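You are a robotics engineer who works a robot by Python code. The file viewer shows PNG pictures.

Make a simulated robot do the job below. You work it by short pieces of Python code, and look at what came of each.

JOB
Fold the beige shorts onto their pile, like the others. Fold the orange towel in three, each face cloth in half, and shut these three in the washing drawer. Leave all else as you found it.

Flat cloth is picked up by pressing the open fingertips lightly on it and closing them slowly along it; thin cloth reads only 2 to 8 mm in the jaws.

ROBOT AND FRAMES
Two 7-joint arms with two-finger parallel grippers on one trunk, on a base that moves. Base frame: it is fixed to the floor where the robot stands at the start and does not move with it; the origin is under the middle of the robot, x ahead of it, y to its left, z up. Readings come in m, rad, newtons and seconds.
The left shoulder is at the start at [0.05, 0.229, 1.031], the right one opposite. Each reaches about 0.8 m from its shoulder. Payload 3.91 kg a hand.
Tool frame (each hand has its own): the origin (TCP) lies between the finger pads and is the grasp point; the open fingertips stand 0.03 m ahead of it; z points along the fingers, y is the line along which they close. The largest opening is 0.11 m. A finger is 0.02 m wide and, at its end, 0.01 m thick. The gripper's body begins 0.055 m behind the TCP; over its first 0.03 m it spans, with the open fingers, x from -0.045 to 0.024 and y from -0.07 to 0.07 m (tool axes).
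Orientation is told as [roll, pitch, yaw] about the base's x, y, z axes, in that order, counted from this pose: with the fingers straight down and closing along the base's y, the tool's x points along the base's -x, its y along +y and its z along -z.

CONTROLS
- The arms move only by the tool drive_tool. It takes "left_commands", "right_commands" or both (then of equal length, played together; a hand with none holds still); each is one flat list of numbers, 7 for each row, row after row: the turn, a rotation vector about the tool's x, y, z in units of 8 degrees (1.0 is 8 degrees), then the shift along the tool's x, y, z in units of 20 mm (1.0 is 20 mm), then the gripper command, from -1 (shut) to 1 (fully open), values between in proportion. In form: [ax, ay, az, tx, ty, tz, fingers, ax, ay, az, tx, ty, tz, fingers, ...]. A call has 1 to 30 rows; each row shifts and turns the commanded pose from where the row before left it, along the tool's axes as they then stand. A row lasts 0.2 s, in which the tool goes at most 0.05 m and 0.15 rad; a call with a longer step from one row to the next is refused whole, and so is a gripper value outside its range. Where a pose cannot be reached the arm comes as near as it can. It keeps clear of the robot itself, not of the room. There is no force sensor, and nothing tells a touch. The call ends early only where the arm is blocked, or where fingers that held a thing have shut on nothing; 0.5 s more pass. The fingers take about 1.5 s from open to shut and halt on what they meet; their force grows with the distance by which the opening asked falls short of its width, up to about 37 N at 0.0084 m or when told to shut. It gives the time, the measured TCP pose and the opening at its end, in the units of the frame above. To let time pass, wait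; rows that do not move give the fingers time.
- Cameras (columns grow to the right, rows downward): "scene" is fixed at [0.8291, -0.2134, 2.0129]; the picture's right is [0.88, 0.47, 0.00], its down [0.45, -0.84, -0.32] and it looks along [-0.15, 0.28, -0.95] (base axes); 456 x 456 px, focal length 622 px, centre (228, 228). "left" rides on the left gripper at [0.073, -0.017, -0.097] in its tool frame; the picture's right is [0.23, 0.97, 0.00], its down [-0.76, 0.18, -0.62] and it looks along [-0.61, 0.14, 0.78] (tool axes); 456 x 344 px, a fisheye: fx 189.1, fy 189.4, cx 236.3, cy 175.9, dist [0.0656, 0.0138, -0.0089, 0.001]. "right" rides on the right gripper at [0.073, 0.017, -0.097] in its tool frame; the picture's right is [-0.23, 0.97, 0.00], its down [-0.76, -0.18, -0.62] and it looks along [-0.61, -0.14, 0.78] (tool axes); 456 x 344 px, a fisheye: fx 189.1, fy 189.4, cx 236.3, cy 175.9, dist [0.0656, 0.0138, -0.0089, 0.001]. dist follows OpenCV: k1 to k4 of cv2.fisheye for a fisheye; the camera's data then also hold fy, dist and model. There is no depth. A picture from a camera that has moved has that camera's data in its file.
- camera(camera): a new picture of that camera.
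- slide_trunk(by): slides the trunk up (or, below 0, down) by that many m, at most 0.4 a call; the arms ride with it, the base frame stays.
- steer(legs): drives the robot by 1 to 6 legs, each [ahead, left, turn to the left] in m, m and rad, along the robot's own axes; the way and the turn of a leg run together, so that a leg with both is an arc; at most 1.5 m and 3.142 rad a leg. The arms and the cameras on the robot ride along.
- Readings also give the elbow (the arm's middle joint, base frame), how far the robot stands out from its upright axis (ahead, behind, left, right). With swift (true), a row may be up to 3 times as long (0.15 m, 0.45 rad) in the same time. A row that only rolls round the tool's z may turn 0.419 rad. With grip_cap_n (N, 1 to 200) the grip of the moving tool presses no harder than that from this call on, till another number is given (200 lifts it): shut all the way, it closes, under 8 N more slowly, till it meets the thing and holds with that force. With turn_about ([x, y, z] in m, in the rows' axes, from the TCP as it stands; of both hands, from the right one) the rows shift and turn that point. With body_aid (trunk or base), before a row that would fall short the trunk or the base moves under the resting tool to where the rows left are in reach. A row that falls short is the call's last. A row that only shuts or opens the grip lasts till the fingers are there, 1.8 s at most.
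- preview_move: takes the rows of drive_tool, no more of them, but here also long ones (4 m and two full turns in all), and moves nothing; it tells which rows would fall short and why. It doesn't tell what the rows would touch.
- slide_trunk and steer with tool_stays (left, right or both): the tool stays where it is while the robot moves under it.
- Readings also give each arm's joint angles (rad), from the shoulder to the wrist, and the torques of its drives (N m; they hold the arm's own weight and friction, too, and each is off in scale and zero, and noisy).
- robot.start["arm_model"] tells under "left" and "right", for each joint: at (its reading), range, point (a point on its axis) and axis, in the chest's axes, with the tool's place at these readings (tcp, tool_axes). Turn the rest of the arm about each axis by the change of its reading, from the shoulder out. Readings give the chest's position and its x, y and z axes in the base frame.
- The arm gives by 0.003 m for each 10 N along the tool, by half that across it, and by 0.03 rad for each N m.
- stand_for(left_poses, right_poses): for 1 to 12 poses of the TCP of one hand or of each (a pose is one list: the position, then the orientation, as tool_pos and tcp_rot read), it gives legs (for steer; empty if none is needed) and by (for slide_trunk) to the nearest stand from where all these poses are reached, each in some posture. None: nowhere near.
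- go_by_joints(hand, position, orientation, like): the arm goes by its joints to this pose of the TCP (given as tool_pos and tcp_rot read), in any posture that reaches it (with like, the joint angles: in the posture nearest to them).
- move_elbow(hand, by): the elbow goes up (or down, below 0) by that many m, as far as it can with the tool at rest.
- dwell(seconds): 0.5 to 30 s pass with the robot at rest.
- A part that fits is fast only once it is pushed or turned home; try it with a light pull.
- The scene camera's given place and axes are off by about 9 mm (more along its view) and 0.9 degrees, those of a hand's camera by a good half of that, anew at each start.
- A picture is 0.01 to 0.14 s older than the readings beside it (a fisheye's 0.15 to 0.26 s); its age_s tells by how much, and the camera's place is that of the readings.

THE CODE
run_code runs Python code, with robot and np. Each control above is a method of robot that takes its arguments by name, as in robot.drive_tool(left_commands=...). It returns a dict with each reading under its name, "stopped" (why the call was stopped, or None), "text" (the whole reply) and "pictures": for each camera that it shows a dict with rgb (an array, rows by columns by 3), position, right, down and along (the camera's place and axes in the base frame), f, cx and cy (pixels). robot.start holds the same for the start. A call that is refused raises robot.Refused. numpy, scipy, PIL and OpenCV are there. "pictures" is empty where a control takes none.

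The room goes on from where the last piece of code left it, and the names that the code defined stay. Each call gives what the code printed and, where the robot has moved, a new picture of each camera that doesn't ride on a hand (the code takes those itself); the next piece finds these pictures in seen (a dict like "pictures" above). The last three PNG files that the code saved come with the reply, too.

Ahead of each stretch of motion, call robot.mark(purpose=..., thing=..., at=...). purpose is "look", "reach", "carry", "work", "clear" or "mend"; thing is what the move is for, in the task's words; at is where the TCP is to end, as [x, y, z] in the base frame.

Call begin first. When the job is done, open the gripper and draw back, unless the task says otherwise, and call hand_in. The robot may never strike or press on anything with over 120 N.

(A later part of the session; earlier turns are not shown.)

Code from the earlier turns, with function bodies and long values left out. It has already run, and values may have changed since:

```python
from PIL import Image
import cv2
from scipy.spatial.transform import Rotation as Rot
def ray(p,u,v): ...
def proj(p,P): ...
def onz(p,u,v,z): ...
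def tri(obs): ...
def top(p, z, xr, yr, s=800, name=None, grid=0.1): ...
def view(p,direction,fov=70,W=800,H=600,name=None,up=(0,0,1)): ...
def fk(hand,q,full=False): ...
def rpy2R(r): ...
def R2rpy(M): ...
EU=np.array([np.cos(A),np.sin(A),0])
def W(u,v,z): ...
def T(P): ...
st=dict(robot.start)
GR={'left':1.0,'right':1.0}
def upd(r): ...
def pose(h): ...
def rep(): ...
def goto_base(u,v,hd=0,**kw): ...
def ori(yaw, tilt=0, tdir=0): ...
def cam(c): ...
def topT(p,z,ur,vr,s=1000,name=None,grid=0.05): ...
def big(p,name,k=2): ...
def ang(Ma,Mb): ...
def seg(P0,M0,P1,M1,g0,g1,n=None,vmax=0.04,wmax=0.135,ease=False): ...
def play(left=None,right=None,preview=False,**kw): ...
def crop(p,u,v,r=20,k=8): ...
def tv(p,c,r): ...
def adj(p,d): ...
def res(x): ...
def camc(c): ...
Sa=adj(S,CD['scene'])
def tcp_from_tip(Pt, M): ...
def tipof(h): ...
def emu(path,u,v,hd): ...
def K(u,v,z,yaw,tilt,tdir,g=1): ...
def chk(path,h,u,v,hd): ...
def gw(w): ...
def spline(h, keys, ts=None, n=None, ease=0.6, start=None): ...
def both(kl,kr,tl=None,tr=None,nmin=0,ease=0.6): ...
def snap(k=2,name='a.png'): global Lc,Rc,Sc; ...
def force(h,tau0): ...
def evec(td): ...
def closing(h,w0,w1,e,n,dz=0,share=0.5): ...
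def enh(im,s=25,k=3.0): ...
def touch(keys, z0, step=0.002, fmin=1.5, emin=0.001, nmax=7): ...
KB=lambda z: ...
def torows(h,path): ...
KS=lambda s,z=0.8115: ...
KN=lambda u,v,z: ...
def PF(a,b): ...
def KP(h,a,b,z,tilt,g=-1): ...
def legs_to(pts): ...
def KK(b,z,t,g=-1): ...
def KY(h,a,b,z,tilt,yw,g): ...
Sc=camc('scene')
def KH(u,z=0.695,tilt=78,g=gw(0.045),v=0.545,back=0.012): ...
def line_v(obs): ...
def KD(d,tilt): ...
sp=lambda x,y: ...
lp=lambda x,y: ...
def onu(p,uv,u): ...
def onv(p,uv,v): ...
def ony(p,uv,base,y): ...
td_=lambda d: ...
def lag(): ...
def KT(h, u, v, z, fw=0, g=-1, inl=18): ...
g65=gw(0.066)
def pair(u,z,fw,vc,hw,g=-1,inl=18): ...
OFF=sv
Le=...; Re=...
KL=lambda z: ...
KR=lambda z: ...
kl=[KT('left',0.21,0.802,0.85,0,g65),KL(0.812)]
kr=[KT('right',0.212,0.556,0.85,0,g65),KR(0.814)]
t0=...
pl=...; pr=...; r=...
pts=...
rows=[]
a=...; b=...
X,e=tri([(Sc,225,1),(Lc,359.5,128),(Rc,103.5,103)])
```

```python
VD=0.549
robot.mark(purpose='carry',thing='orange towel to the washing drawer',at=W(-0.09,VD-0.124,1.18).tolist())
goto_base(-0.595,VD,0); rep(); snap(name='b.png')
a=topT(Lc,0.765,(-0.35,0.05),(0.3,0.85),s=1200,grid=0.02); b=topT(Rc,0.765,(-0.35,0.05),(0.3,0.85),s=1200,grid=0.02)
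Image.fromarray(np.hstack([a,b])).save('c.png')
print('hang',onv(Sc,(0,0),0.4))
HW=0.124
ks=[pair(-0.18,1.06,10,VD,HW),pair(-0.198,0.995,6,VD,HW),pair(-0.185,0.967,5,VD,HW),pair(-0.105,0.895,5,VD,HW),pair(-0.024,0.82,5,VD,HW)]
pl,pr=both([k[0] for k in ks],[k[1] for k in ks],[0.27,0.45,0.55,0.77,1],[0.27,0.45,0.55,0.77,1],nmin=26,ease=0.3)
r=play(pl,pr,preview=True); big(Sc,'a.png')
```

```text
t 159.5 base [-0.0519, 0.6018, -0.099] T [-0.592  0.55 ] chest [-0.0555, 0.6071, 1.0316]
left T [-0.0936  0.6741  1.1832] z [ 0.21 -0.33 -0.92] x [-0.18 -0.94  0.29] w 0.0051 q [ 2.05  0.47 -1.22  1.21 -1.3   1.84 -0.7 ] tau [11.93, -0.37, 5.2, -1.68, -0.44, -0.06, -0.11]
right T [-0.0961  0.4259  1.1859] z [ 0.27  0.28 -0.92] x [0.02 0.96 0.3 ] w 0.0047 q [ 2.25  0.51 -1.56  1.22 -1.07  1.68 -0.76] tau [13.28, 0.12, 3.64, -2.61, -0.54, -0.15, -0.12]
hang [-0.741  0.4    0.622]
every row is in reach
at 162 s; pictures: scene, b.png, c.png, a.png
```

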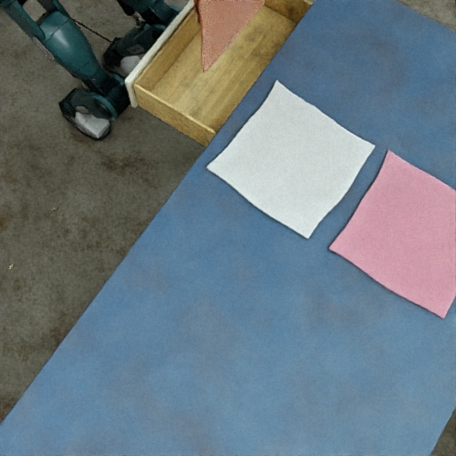

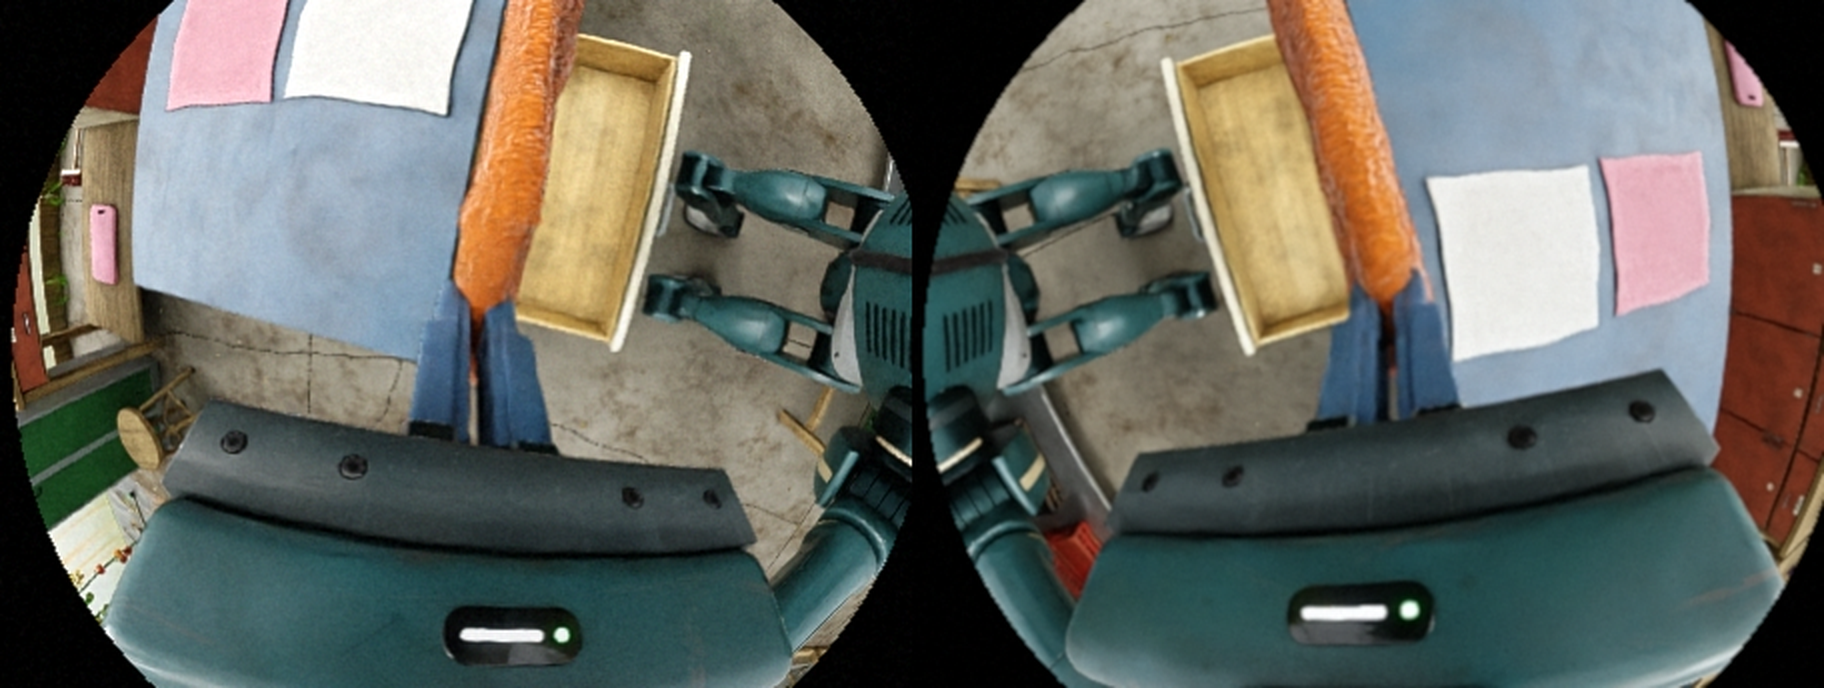

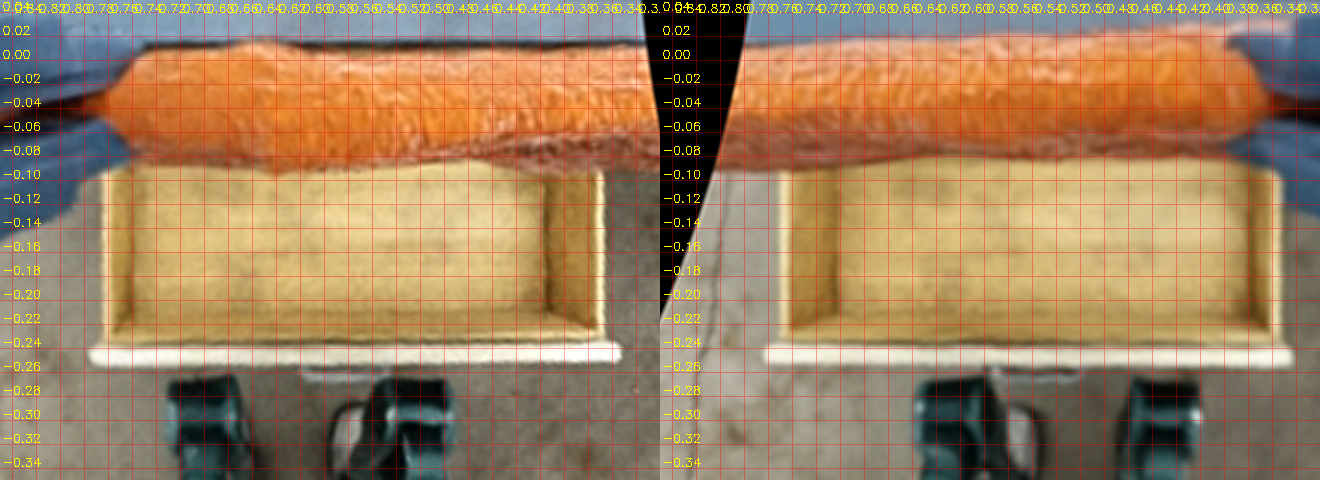

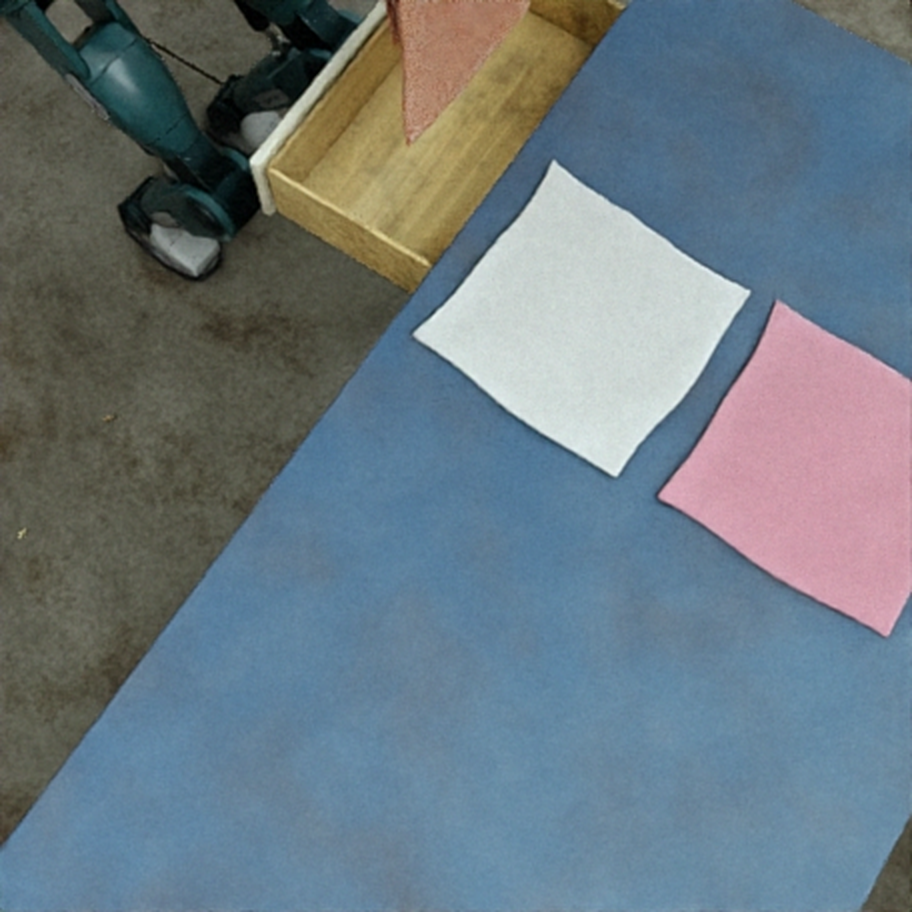

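```python
robot.mark(purpose='work',thing='orange towel: fold in three into the drawer',at=pr[-1][0].tolist())
play(pl,pr); rep(); snap()
Image.fromarray(Sc['rgb'][0:160,110:380]).resize((1350,800),Image.LANCZOS).save('b.png')
a=topT(Lc,0.672,(-0.3,0.05),(0.3,0.8),s=1500,grid=0.02); b=topT(Rc,0.672,(-0.3,0.05),(0.3,0.8),s=1500,grid=0.02)
Image.fromarray(np.hstack([a,b])).save('c.png')
```

```text
left err [-1.2 -1.5  0.5] 0.007 w 0.0051
right err [ 0.1  0.4 -0.1] 0.007 w 0.0047
t 168.6 base [-0.0524, 0.6015, -0.099] T [-0.592  0.549] chest [-0.0559, 0.6071, 1.0319]
left T [-0.0278  0.6731  0.8494] z [ 0.06 -0.32 -0.95] x [-0.12 -0.94  0.31] w 0.0051 q [ 1.49  0.56 -1.45  1.34 -1.49  1.35 -0.82] tau [13.88, 0.15, 6.43, -0.54, -0.27, -0.08, -0.09]
right T [-0.0266  0.4237  0.8518] z [ 0.11  0.3  -0.95] x [0.06 0.95 0.31] w 0.0047 q [ 1.68  0.56 -1.75  1.32 -1.26  1.2  -0.89] tau [15.36, 0.05, 5.14, -1.87, -0.22, 0.16, -0.12]
at 169 s; pictures: scene, a.png, b.png, c.png
```

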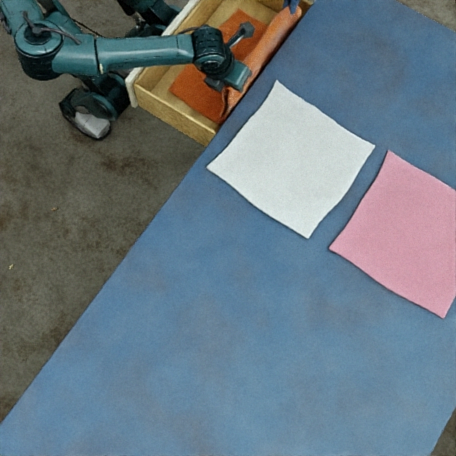

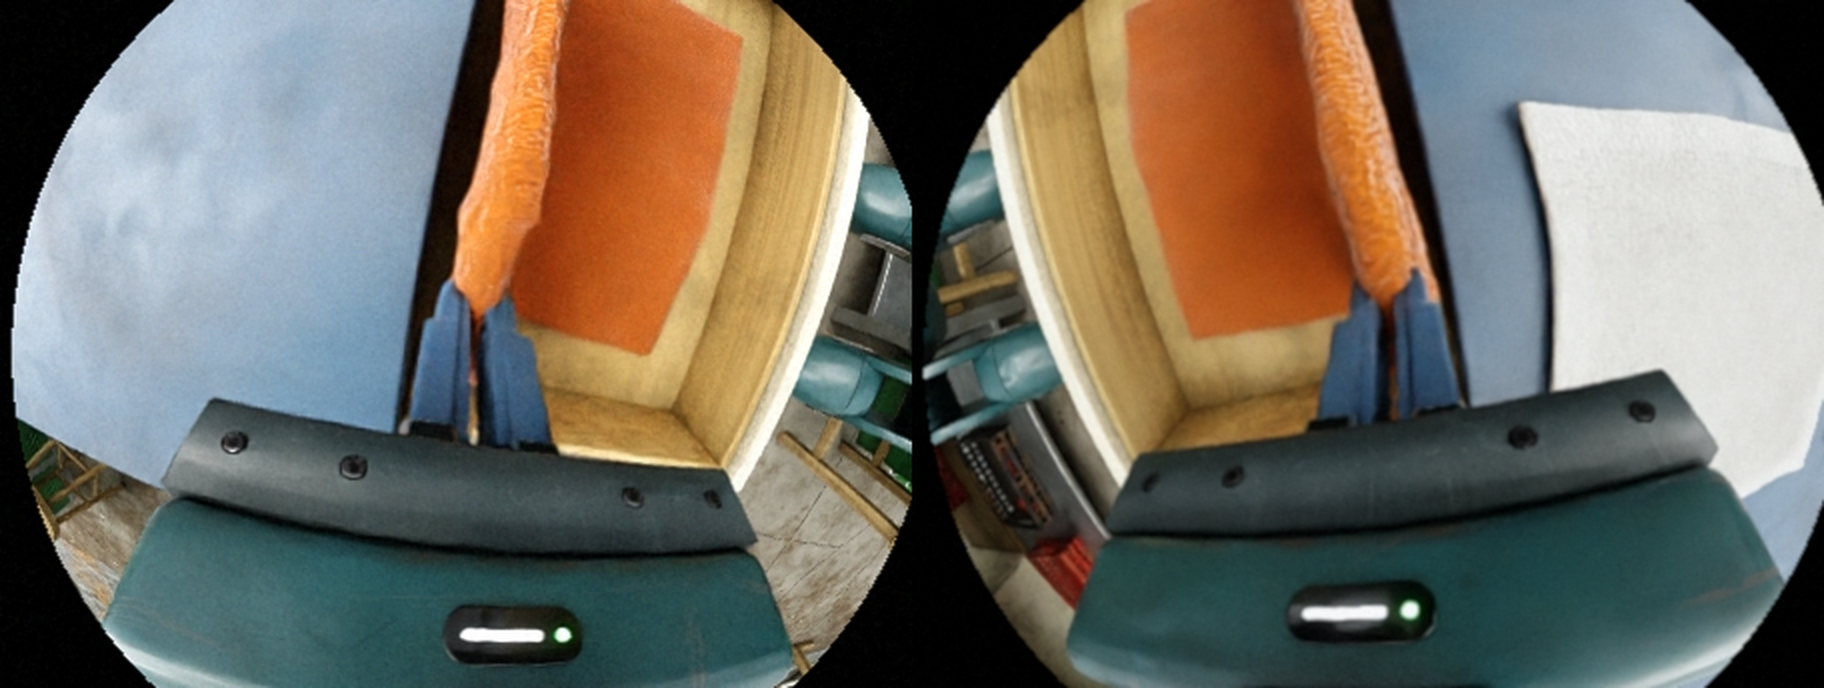

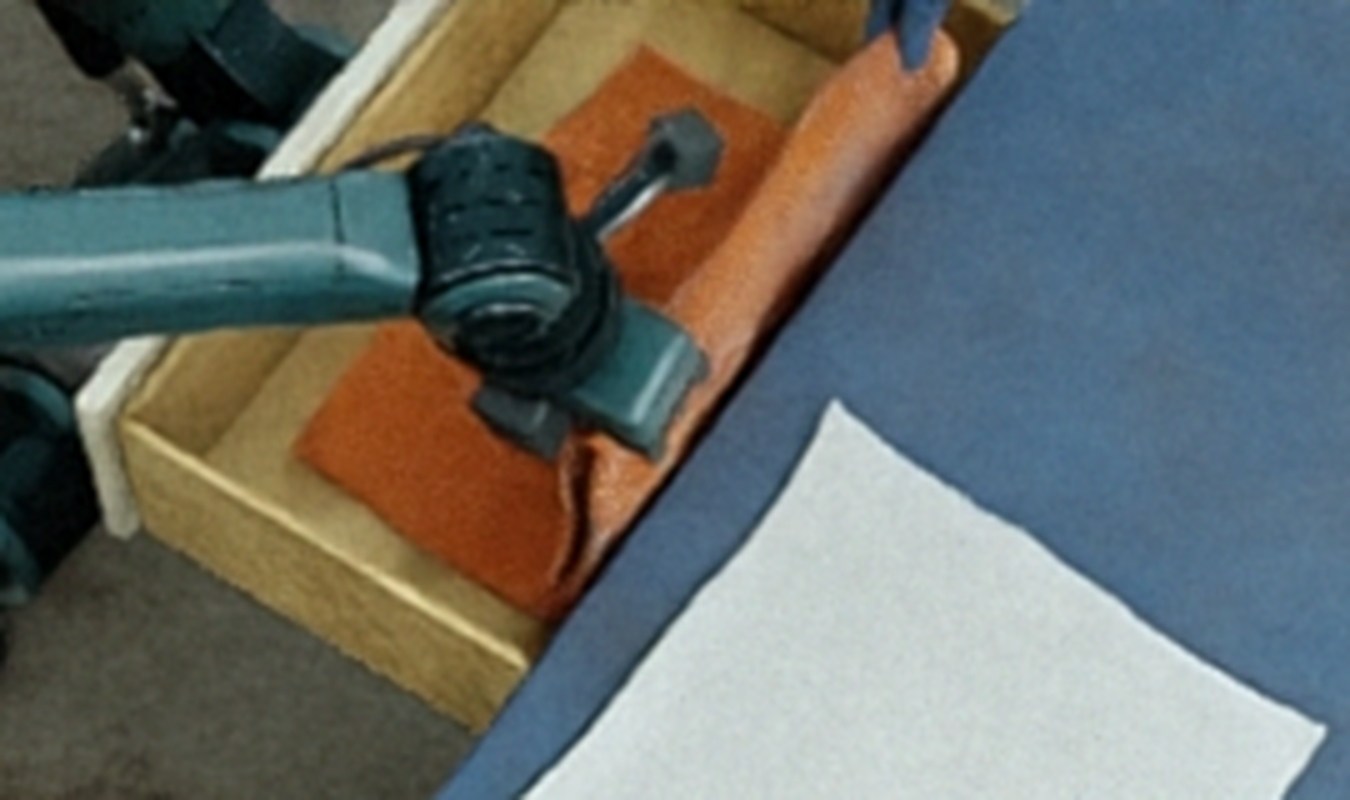

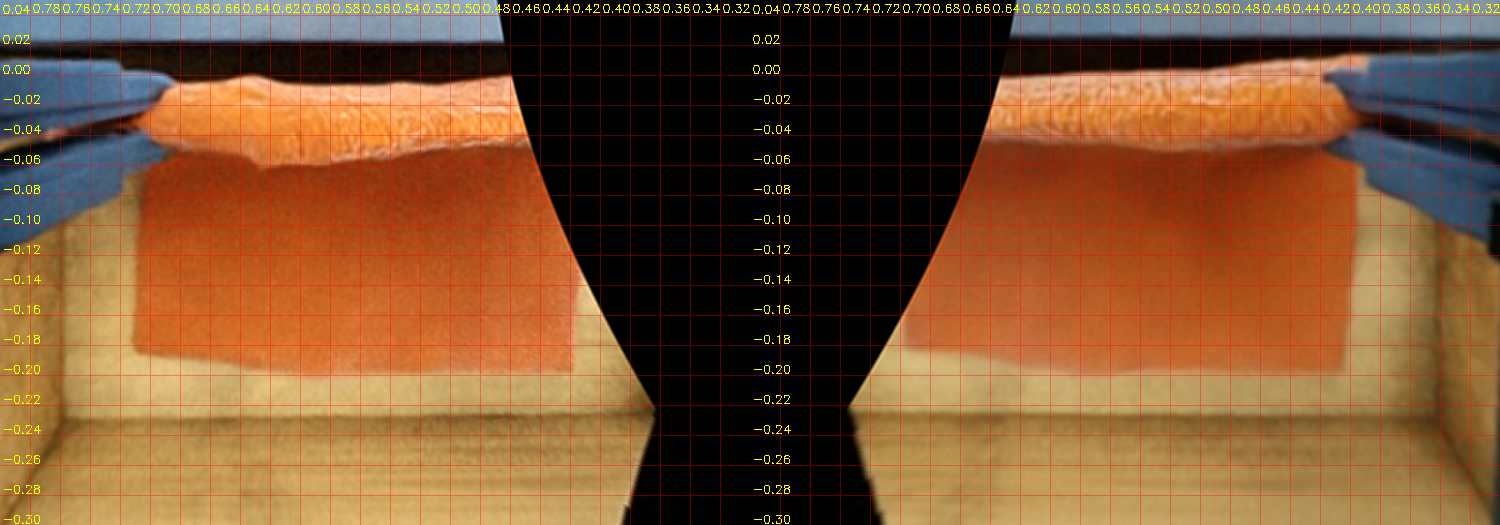

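```python
sp=lambda x,y:(110+x/5-0.4,y/5-0.4)
for nm,xy in [('C corner',(294,447)),('C edge',(500,590)),('bend',(548,618)),('B',(580,590)),('B up',(595,500)),('A end',(556,585)),('A',(570,520)),('top',(572,440))]:
    print(nm,onv(Sc,sp(*xy),0.400))
print(T(onz(Sc,*sp(294,447),0.662)),T(onz(Sc,*sp(645,43),0.662)))
Image.fromarray(enh(cv2.resize(Sc['rgb'][70:140,190:260],None,fx=12,fy=12,interpolation=cv2.INTER_CUBIC),40,1.8)).save('a.png')
```

```text
C corner [-0.182  0.4    0.692]
C edge [-0.061  0.4    0.673]
bend [-0.033  0.4    0.674]
B [-0.015  0.4    0.721]
B up [-0.008  0.4    0.812]
A end [-0.029  0.4    0.712]
A [-0.021  0.4    0.781]
top [-0.02  0.4   0.85]
[-0.1940206   0.41329497  0.662     ] [-0.18062861  0.70985623  0.662     ]
at 169 s; pictures: a.png
```

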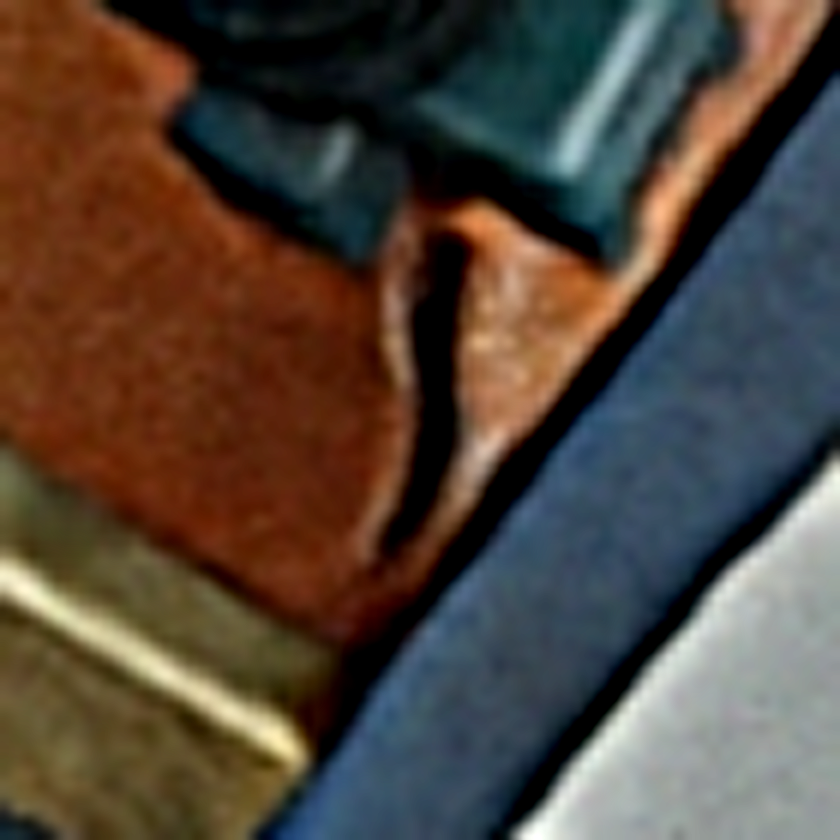

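```python
ks=[pair(-0.021,0.803,5,VD+0.002,HW),pair(-0.035,0.785,5,VD+0.003,HW),pair(-0.10,0.73,4,VD+0.005,HW,inl=15),pair(-0.158,0.690,3,VD+0.005,HW,inl=13)]
pl,pr=both([k[0] for k in ks],[k[1] for k in ks],[0.13,0.26,0.64,1],[0.13,0.26,0.64,1],nmin=16,ease=0.3)
r=play(pl,pr,preview=True)
if 'every row' in r['text']:
    robot.mark(purpose='work',thing='orange towel: fold in three into the drawer',at=pr[-1][0].tolist())
    play(pl,pr); rep(); snap()
    Image.fromarray(Sc['rgb'][0:160,110:380]).resize((1350,800),Image.LANCZOS).save('b.png')
    a=topT(Lc,0.675,(-0.3,0.05),(0.3,0.8),s=1500,grid=0.02); b=topT(Rc,0.675,(-0.3,0.05),(0.3,0.8),s=1500,grid=0.02)
    Image.fromarray(np.hstack([a,b])).save('c.png')
```

```text
every row is in reach
left err [ 0.1 -0.9  0.7] 0.015 w 0.0051
right err [-0.2 -0.   1.1] 0.011 w 0.0047
t 172.9 base [-0.0524, 0.6015, -0.099] T [-0.592  0.549] chest [-0.0558, 0.6071, 1.0319]
left T [-0.1595  0.6768  0.7195] z [ 0.03 -0.24 -0.97] x [-0.1  -0.97  0.24] w 0.0051 q [ 1.29  0.75 -1.63  1.84 -1.77  1.15 -0.47] tau [10.19, 2.47, 5.71, 0.21, -0.27, 0.72, -0.1]
right T [-0.1598  0.4302  0.7229] z [ 0.08  0.23 -0.97] x [0.07 0.97 0.23] w 0.0047 q [ 1.58  0.69 -1.98  1.84 -1.63  0.94 -0.44] tau [12.02, 1.24, 3.62, -0.62, -0.32, 0.89, -0.05]
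at 173 s; pictures: scene, a.png, b.png, c.png
```

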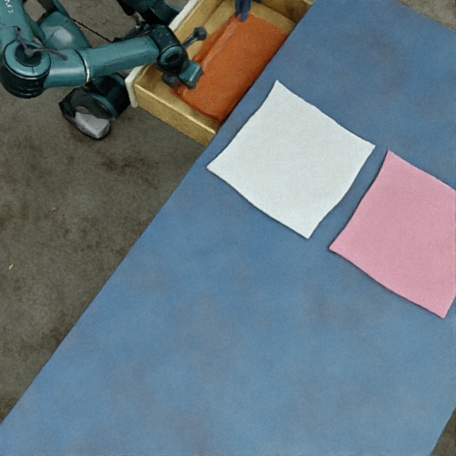

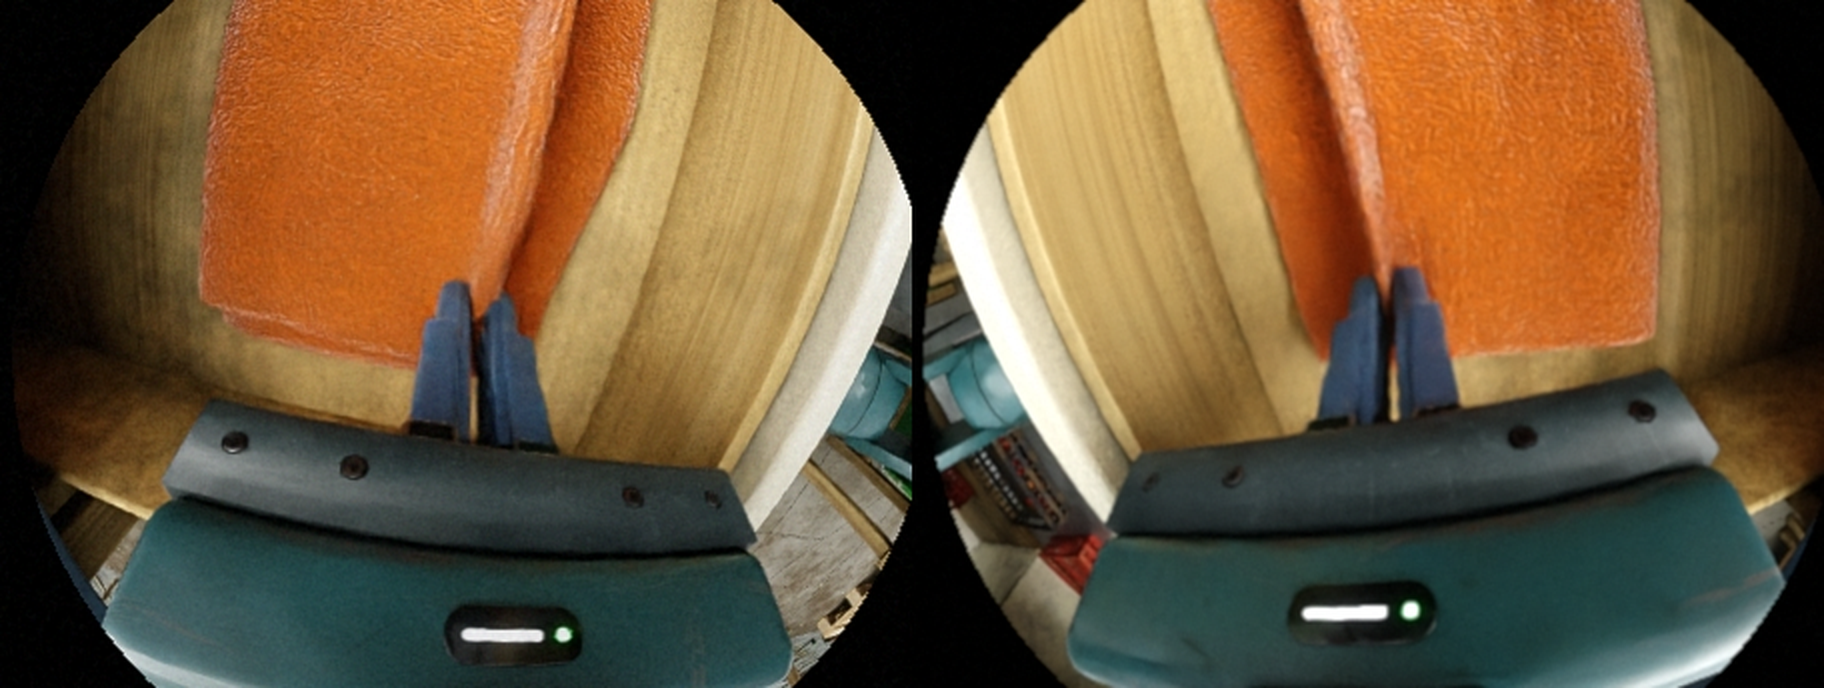

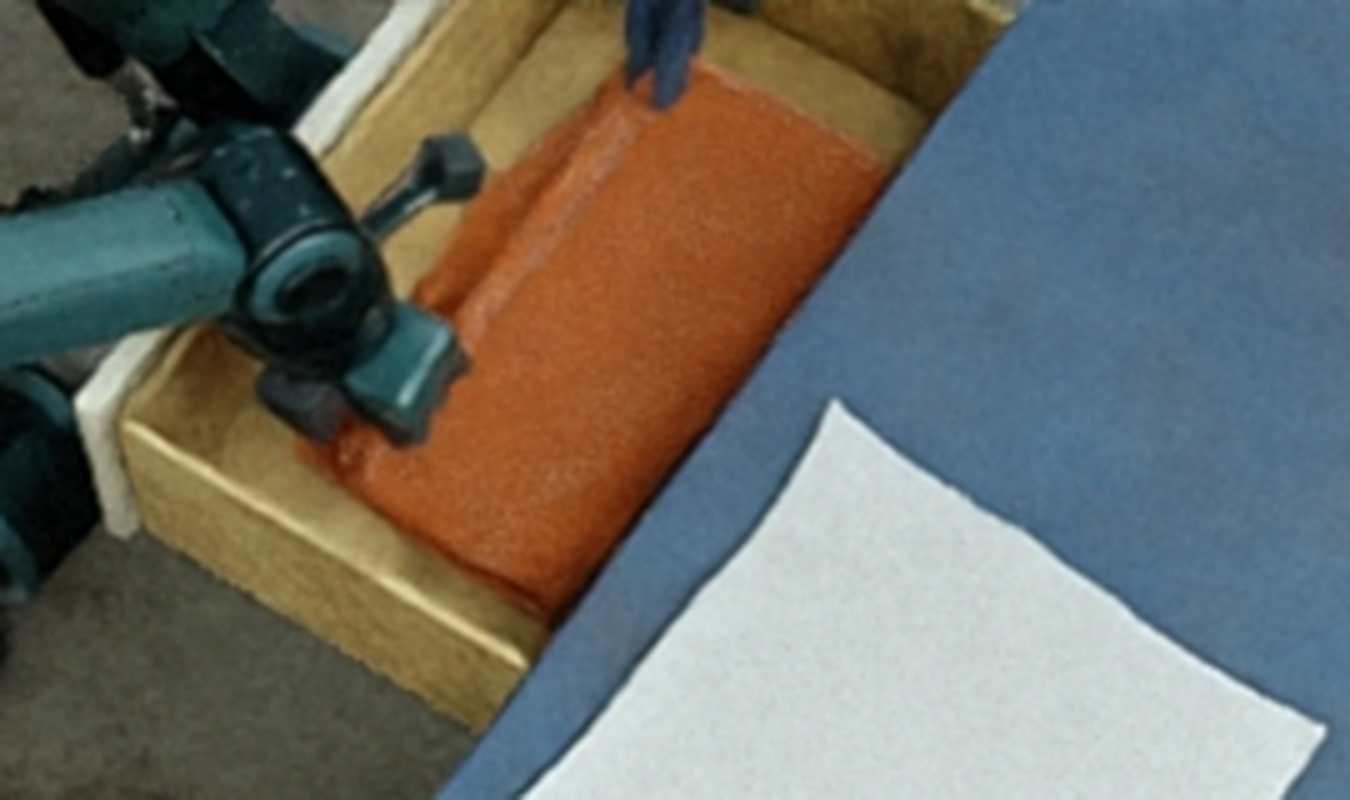

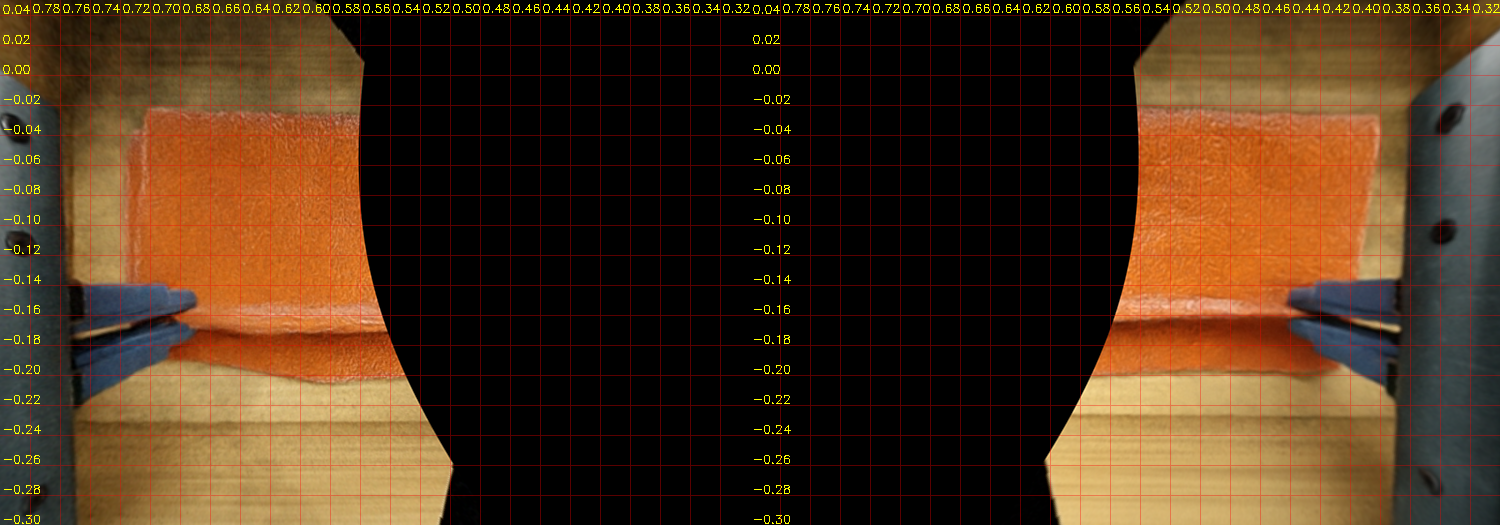

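```python
vc=VD+0.006
p=[pair(-0.165,0.693,0,vc,HW,-1,13),pair(-0.165,0.694,0,vc,HW,gw(0.014),13),pair(-0.166,0.697,0,vc,HW,gw(0.026),13),pair(-0.169,0.703,0,vc,HW,gw(0.036),13),pair(-0.176,0.712,0,vc,HW,gw(0.044),13),pair(-0.182,0.73,0,vc,HW,gw(0.05),13)]
g6=gw(0.06)
ks=[pair(-0.15,0.82,0,vc,0.12,g6,15),pair(-0.06,0.91,0,VD,0.112,g6,18)]
pl=[k[0] for k in p]; pr=[k[1] for k in p]
pl+=spline('left',[k[0] for k in ks],[0.45,1],n=7,start=pl[-1],ease=0.3); pr+=spline('right',[k[1] for k in ks],[0.45,1],n=7,start=pr[-1],ease=0.3)
r=play(pl,pr,preview=True)
if 'every row' in r['text']:
    robot.mark(purpose='clear',thing='orange towel',at=pr[-1][0].tolist())
    play(pl,pr); rep(); snap()
    Image.fromarray(Sc['rgb'][0:160,110:380]).resize((1350,800),Image.LANCZOS).save('b.png')
    a=topT(Lc,0.68,(-0.3,0.05),(0.3,0.8),s=1500,grid=0.02); b=topT(Rc,0.68,(-0.3,0.05),(0.3,0.8),s=1500,grid=0.02)
    Image.fromarray(np.hstack([a,b])).save('c.png')
```

```text
every row is in reach
left err [ 0.4 -2.  -0.7] 0.016 w 0.0593
right err [ 1.9  0.8 -2.4] 0.02 w 0.0593
t 175.9 base [-0.0524, 0.6015, -0.099] T [-0.592  0.549] chest [-0.0558, 0.607, 1.0315]
left T [-0.0595  0.6607  0.9383] z [-0.03 -0.29 -0.96] x [-0.09 -0.95  0.29] w 0.0593 q [ 1.65  0.53 -1.41  1.36 -1.34  1.56 -0.71] tau [13.9, -0.73, 6.94, -0.05, 0.08, -0.25, -0.02]
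right T [-0.0582  0.4363  0.9396] z [ 0.01  0.3  -0.95] x [0.09 0.95 0.3 ] w 0.0593 q [ 1.84  0.54 -1.73  1.34 -1.11  1.41 -0.8 ] tau [15.43, -0.54, 4.97, -1.61, 0.23, -0.18, -0.14]
at 176 s; pictures: scene, a.png, b.png, c.png
```

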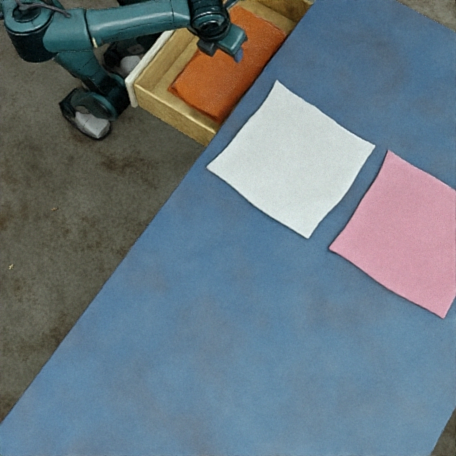

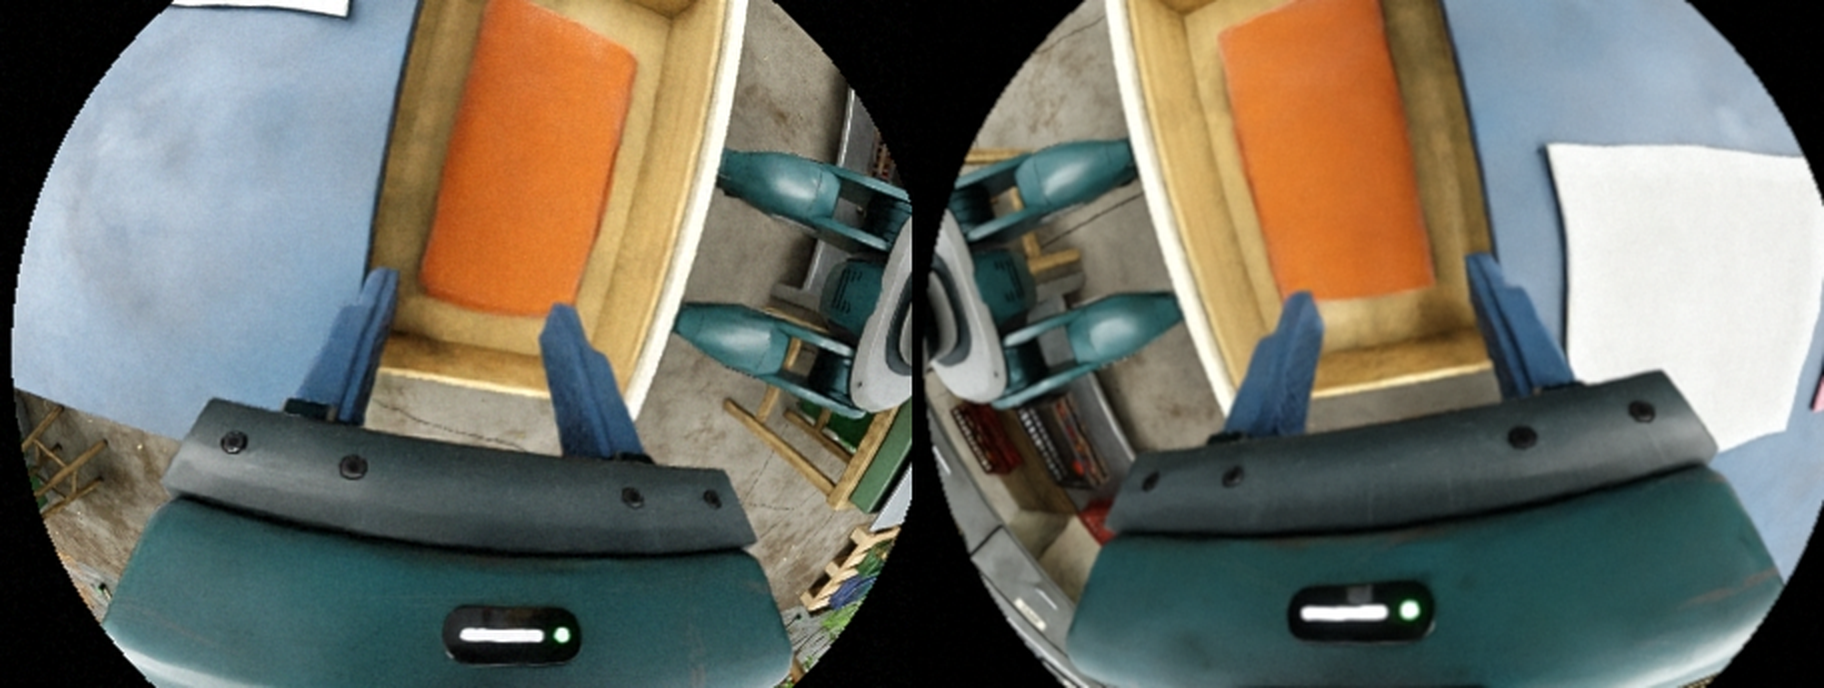

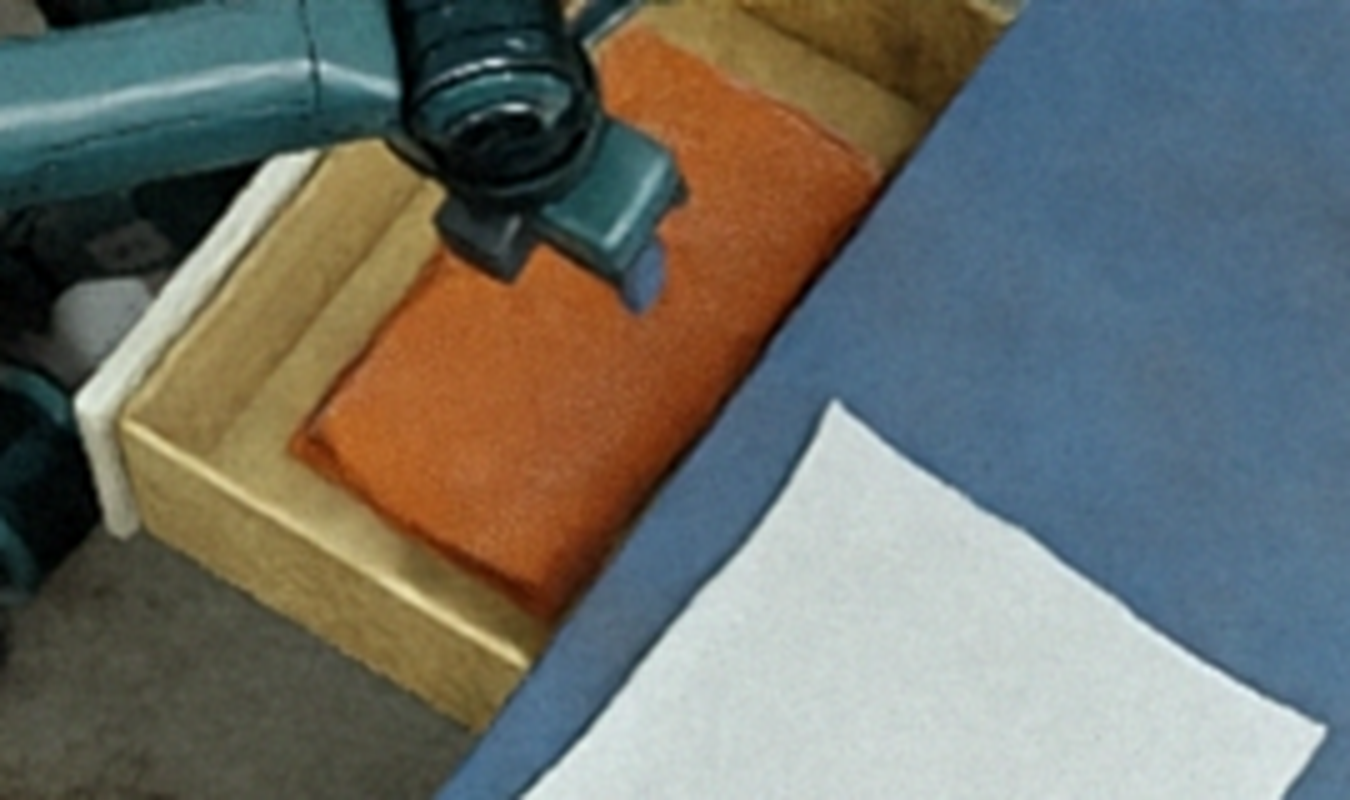

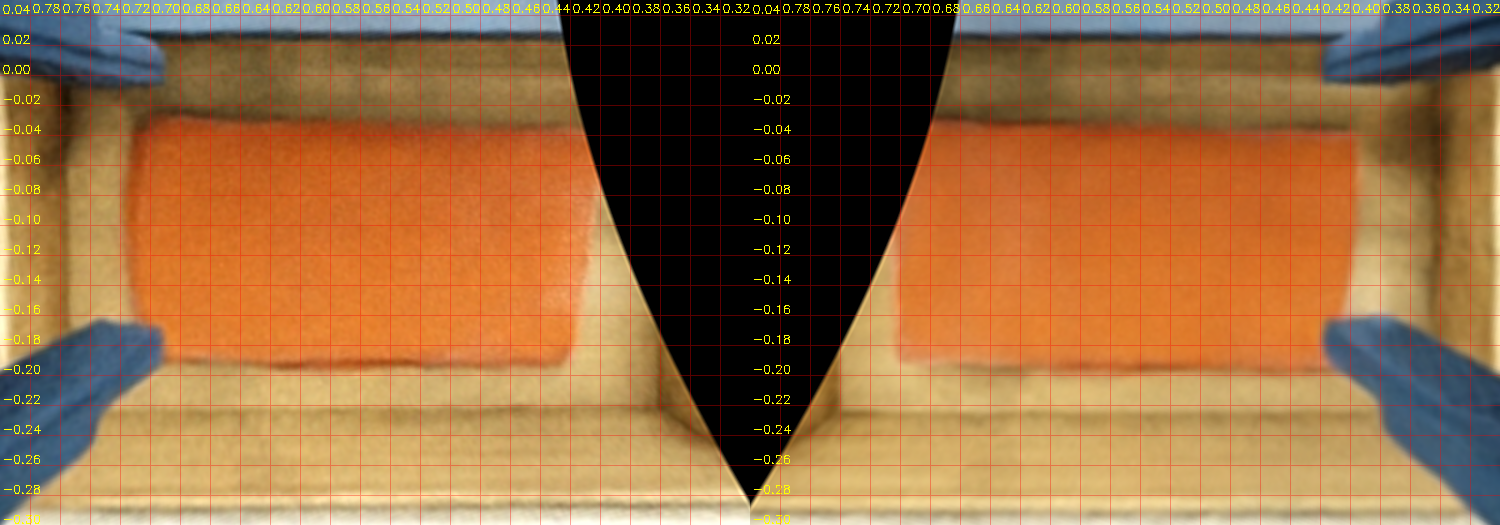

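```python
robot.mark(purpose='reach',thing='white face cloth',at=W(0.115,0.253,0.94).tolist())
upd(robot.steer(legs=legs_to([(-0.42,0.365,0)]))); rep(); snap()
a=topT(Lc,0.803,(0.0,0.66),(0.18,0.56),s=1500,grid=0.02); b=topT(Rc,0.803,(0.0,0.66),(0.18,0.56),s=1500,grid=0.02); c=topT(Sa,0.803,(0.0,0.66),(0.18,0.56),s=1500,grid=0.02)
Image.fromarray(np.hstack([a,b,c])).save('b.png')
```

```text
t 178.2 base [0.1011, 0.4073, -0.093] T [-0.422  0.37 ] chest [0.0981, 0.4061, 1.0316]
left T [0.1114 0.4776 0.9382] z [-0.03 -0.29 -0.96] x [-0.08 -0.95  0.29] w 0.0593 q [ 1.65  0.54 -1.41  1.37 -1.34  1.56 -0.7 ] tau [12.95, -0.4, 6.81, -0.04, 0.13, -0.37, -0.08]
right T [0.114  0.2531 0.9397] z [ 0.01  0.3  -0.95] x [0.09 0.95 0.3 ] w 0.0593 q [ 1.85  0.54 -1.73  1.34 -1.11  1.41 -0.8 ] tau [15.93, -0.86, 5.11, -1.38, 0.1, -0.29, 0.02]
at 178 s; pictures: scene, a.png, b.png
```

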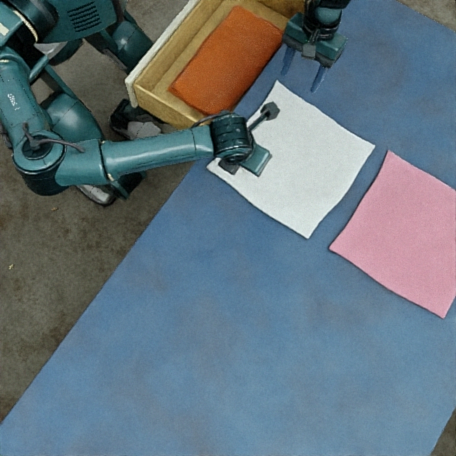

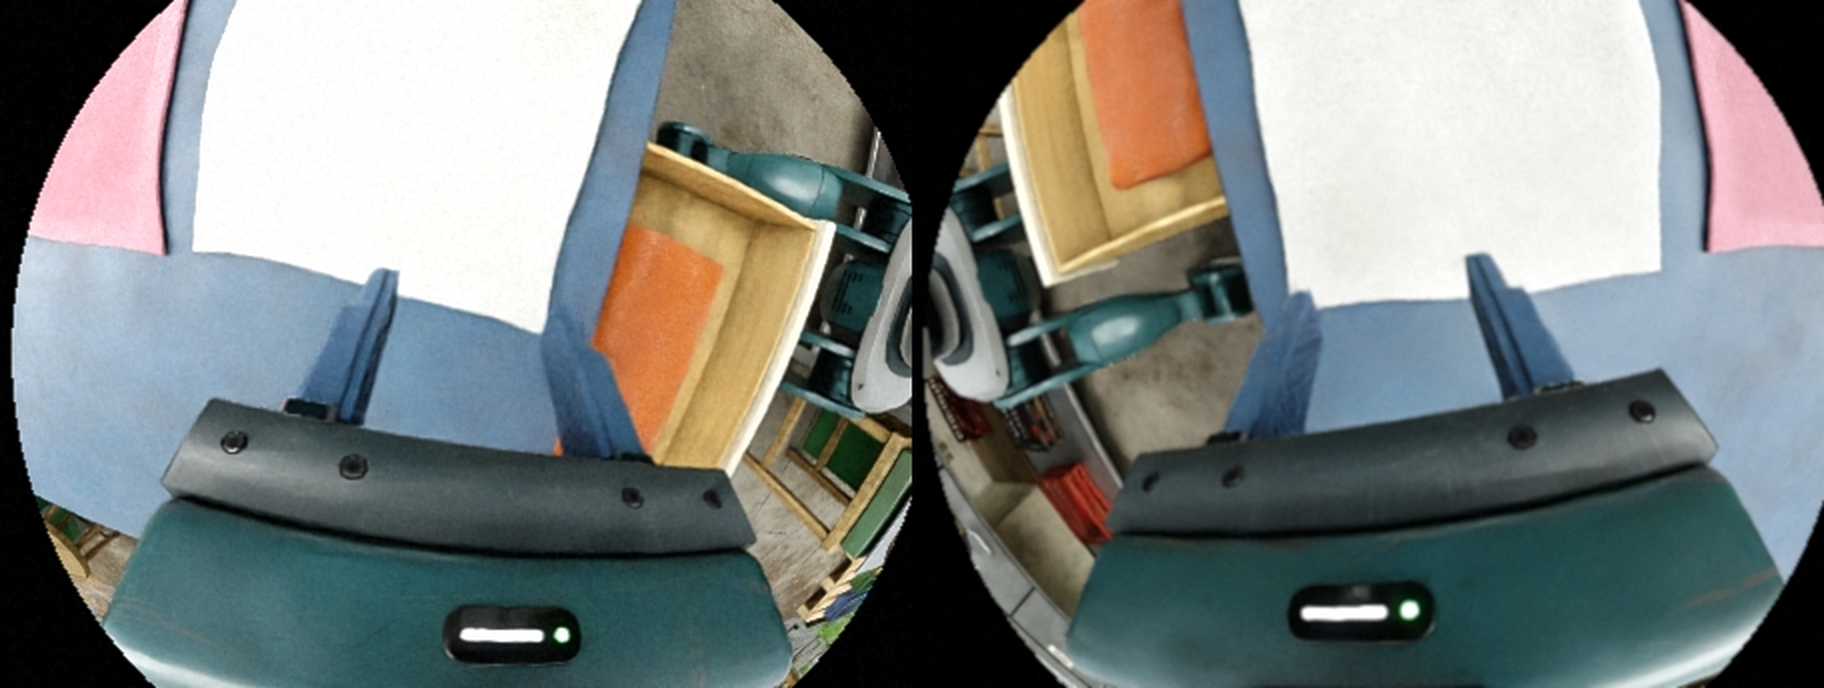

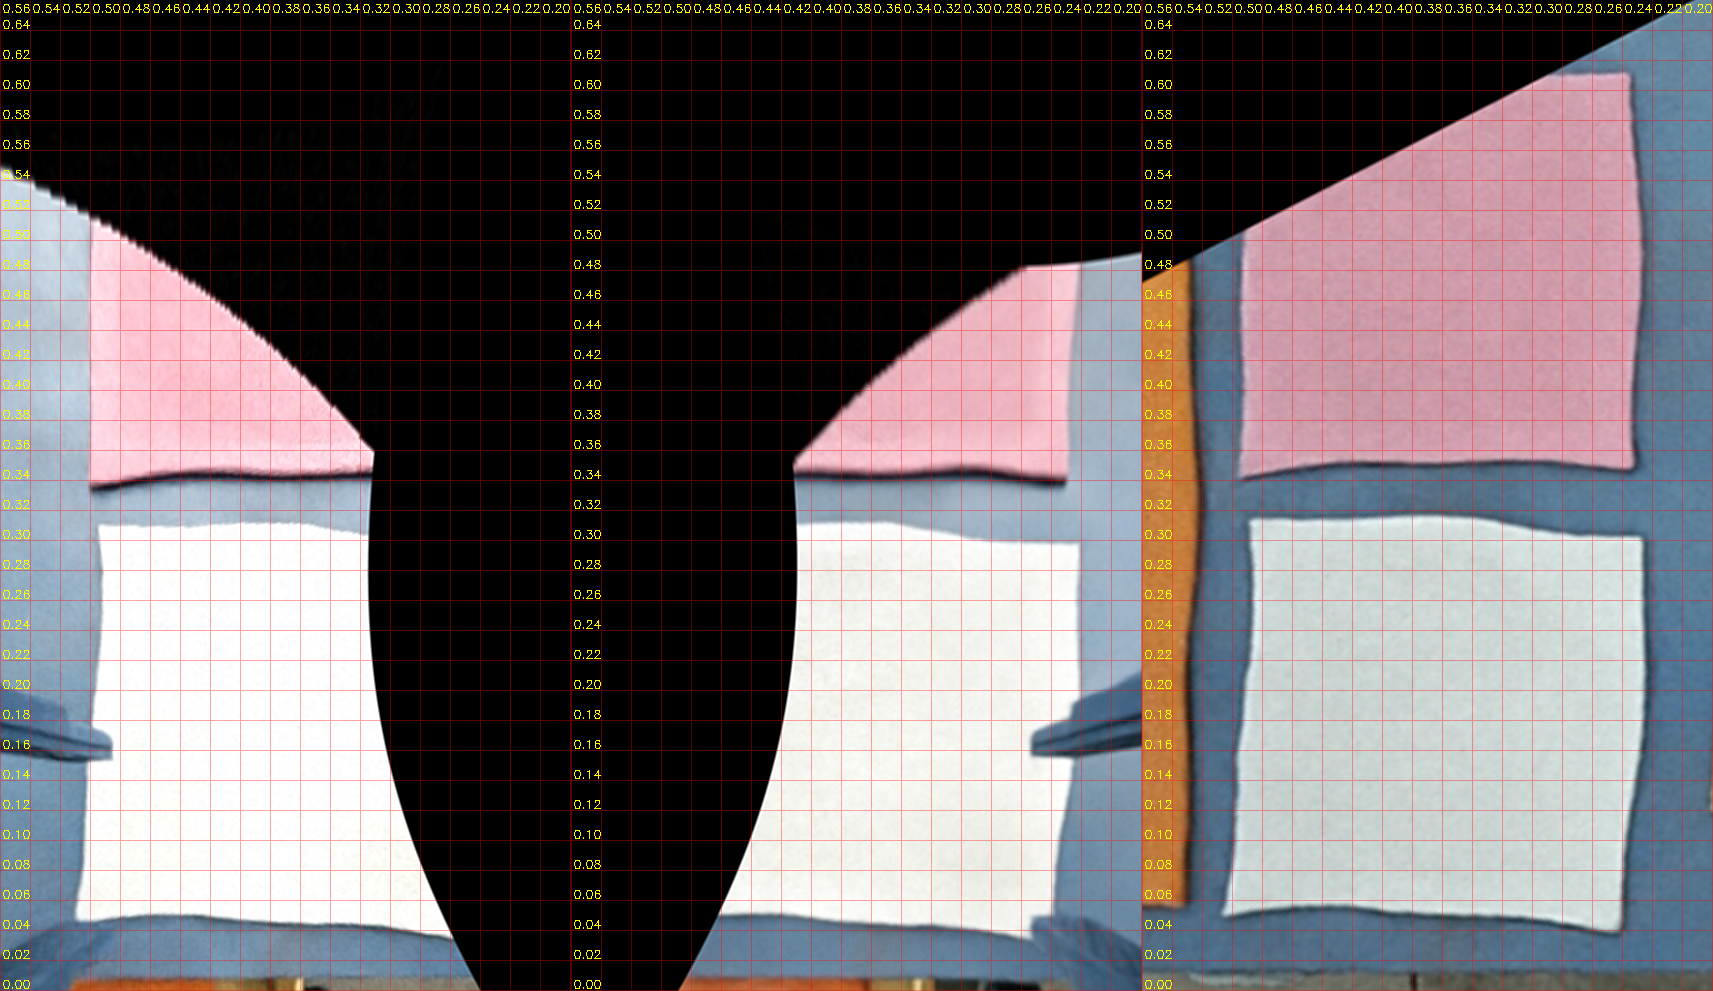

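```python
def KTy(h,u,v,z,yaw,fw=0,g=-1,inl=18):
    P,M,g=KT(h,u,v,z,fw,g,inl); Rz=Rot.from_euler('z',np.radians(yaw)).as_matrix(); tip=W(u,v,z)
    return (tip+Rz@(P-tip),Rz@M,g)
def pinch_at(lp_,rp_,yaw,zl,zr,thing,w=0.058):
    global t0
    g=gw(w); KL=lambda z:KTy('left',*lp_,z,yaw,0,g); KR=lambda z:KTy('right',*rp_,z,yaw,0,g)
    pl,pr=both([KL(zl+0.04),KL(zl+0.009)],[KR(zr+0.04),KR(zr+0.009)],[0.65,1],[0.65,1],nmin=8,ease=0.5)
    r=play(pl+[KL(zl)],pr+[KR(zr)],preview=True)
    if 'every row' not in r['text']: return False
    robot.mark(purpose='reach',thing=thing,at=KR(zr)[0].tolist())
    play(pl,pr); t0={h:np.array(st[h+'_joint torques']) for h in GR}
    play([KL(zl+0.004),KL(zl)],[KR(zr+0.004),KR(zr)])
    for h,z in (('left',zl),('right',zr)): print(h,T(tipof(h)).round(4),force(h,t0[h]))
    return True
pinch_at((0.180,0.473),(0.168,0.250),-3.2,0.797,0.8015,'white face cloth: middle line')
snap()
```

```text
every row is in reach
left err [ 0.6 -0.2  0.1] 0.002 w 0.0593
right err [ 0.6 -0.6 -0.6] 0.004 w 0.0593
left err [-0.2 -0.6  3.6] 0.001 w 0.0564
right err [0.1 0.4 4.6] 0.005 w 0.0564
left [0.1798 0.4724 0.8006] (array([ 0.2, -0.2,  5.9]), 6.1)
right [0.1682 0.2504 0.8061] (array([-0.7, -0.5,  6.4]), 5.7)
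at 182 s; pictures: scene, a.png
```

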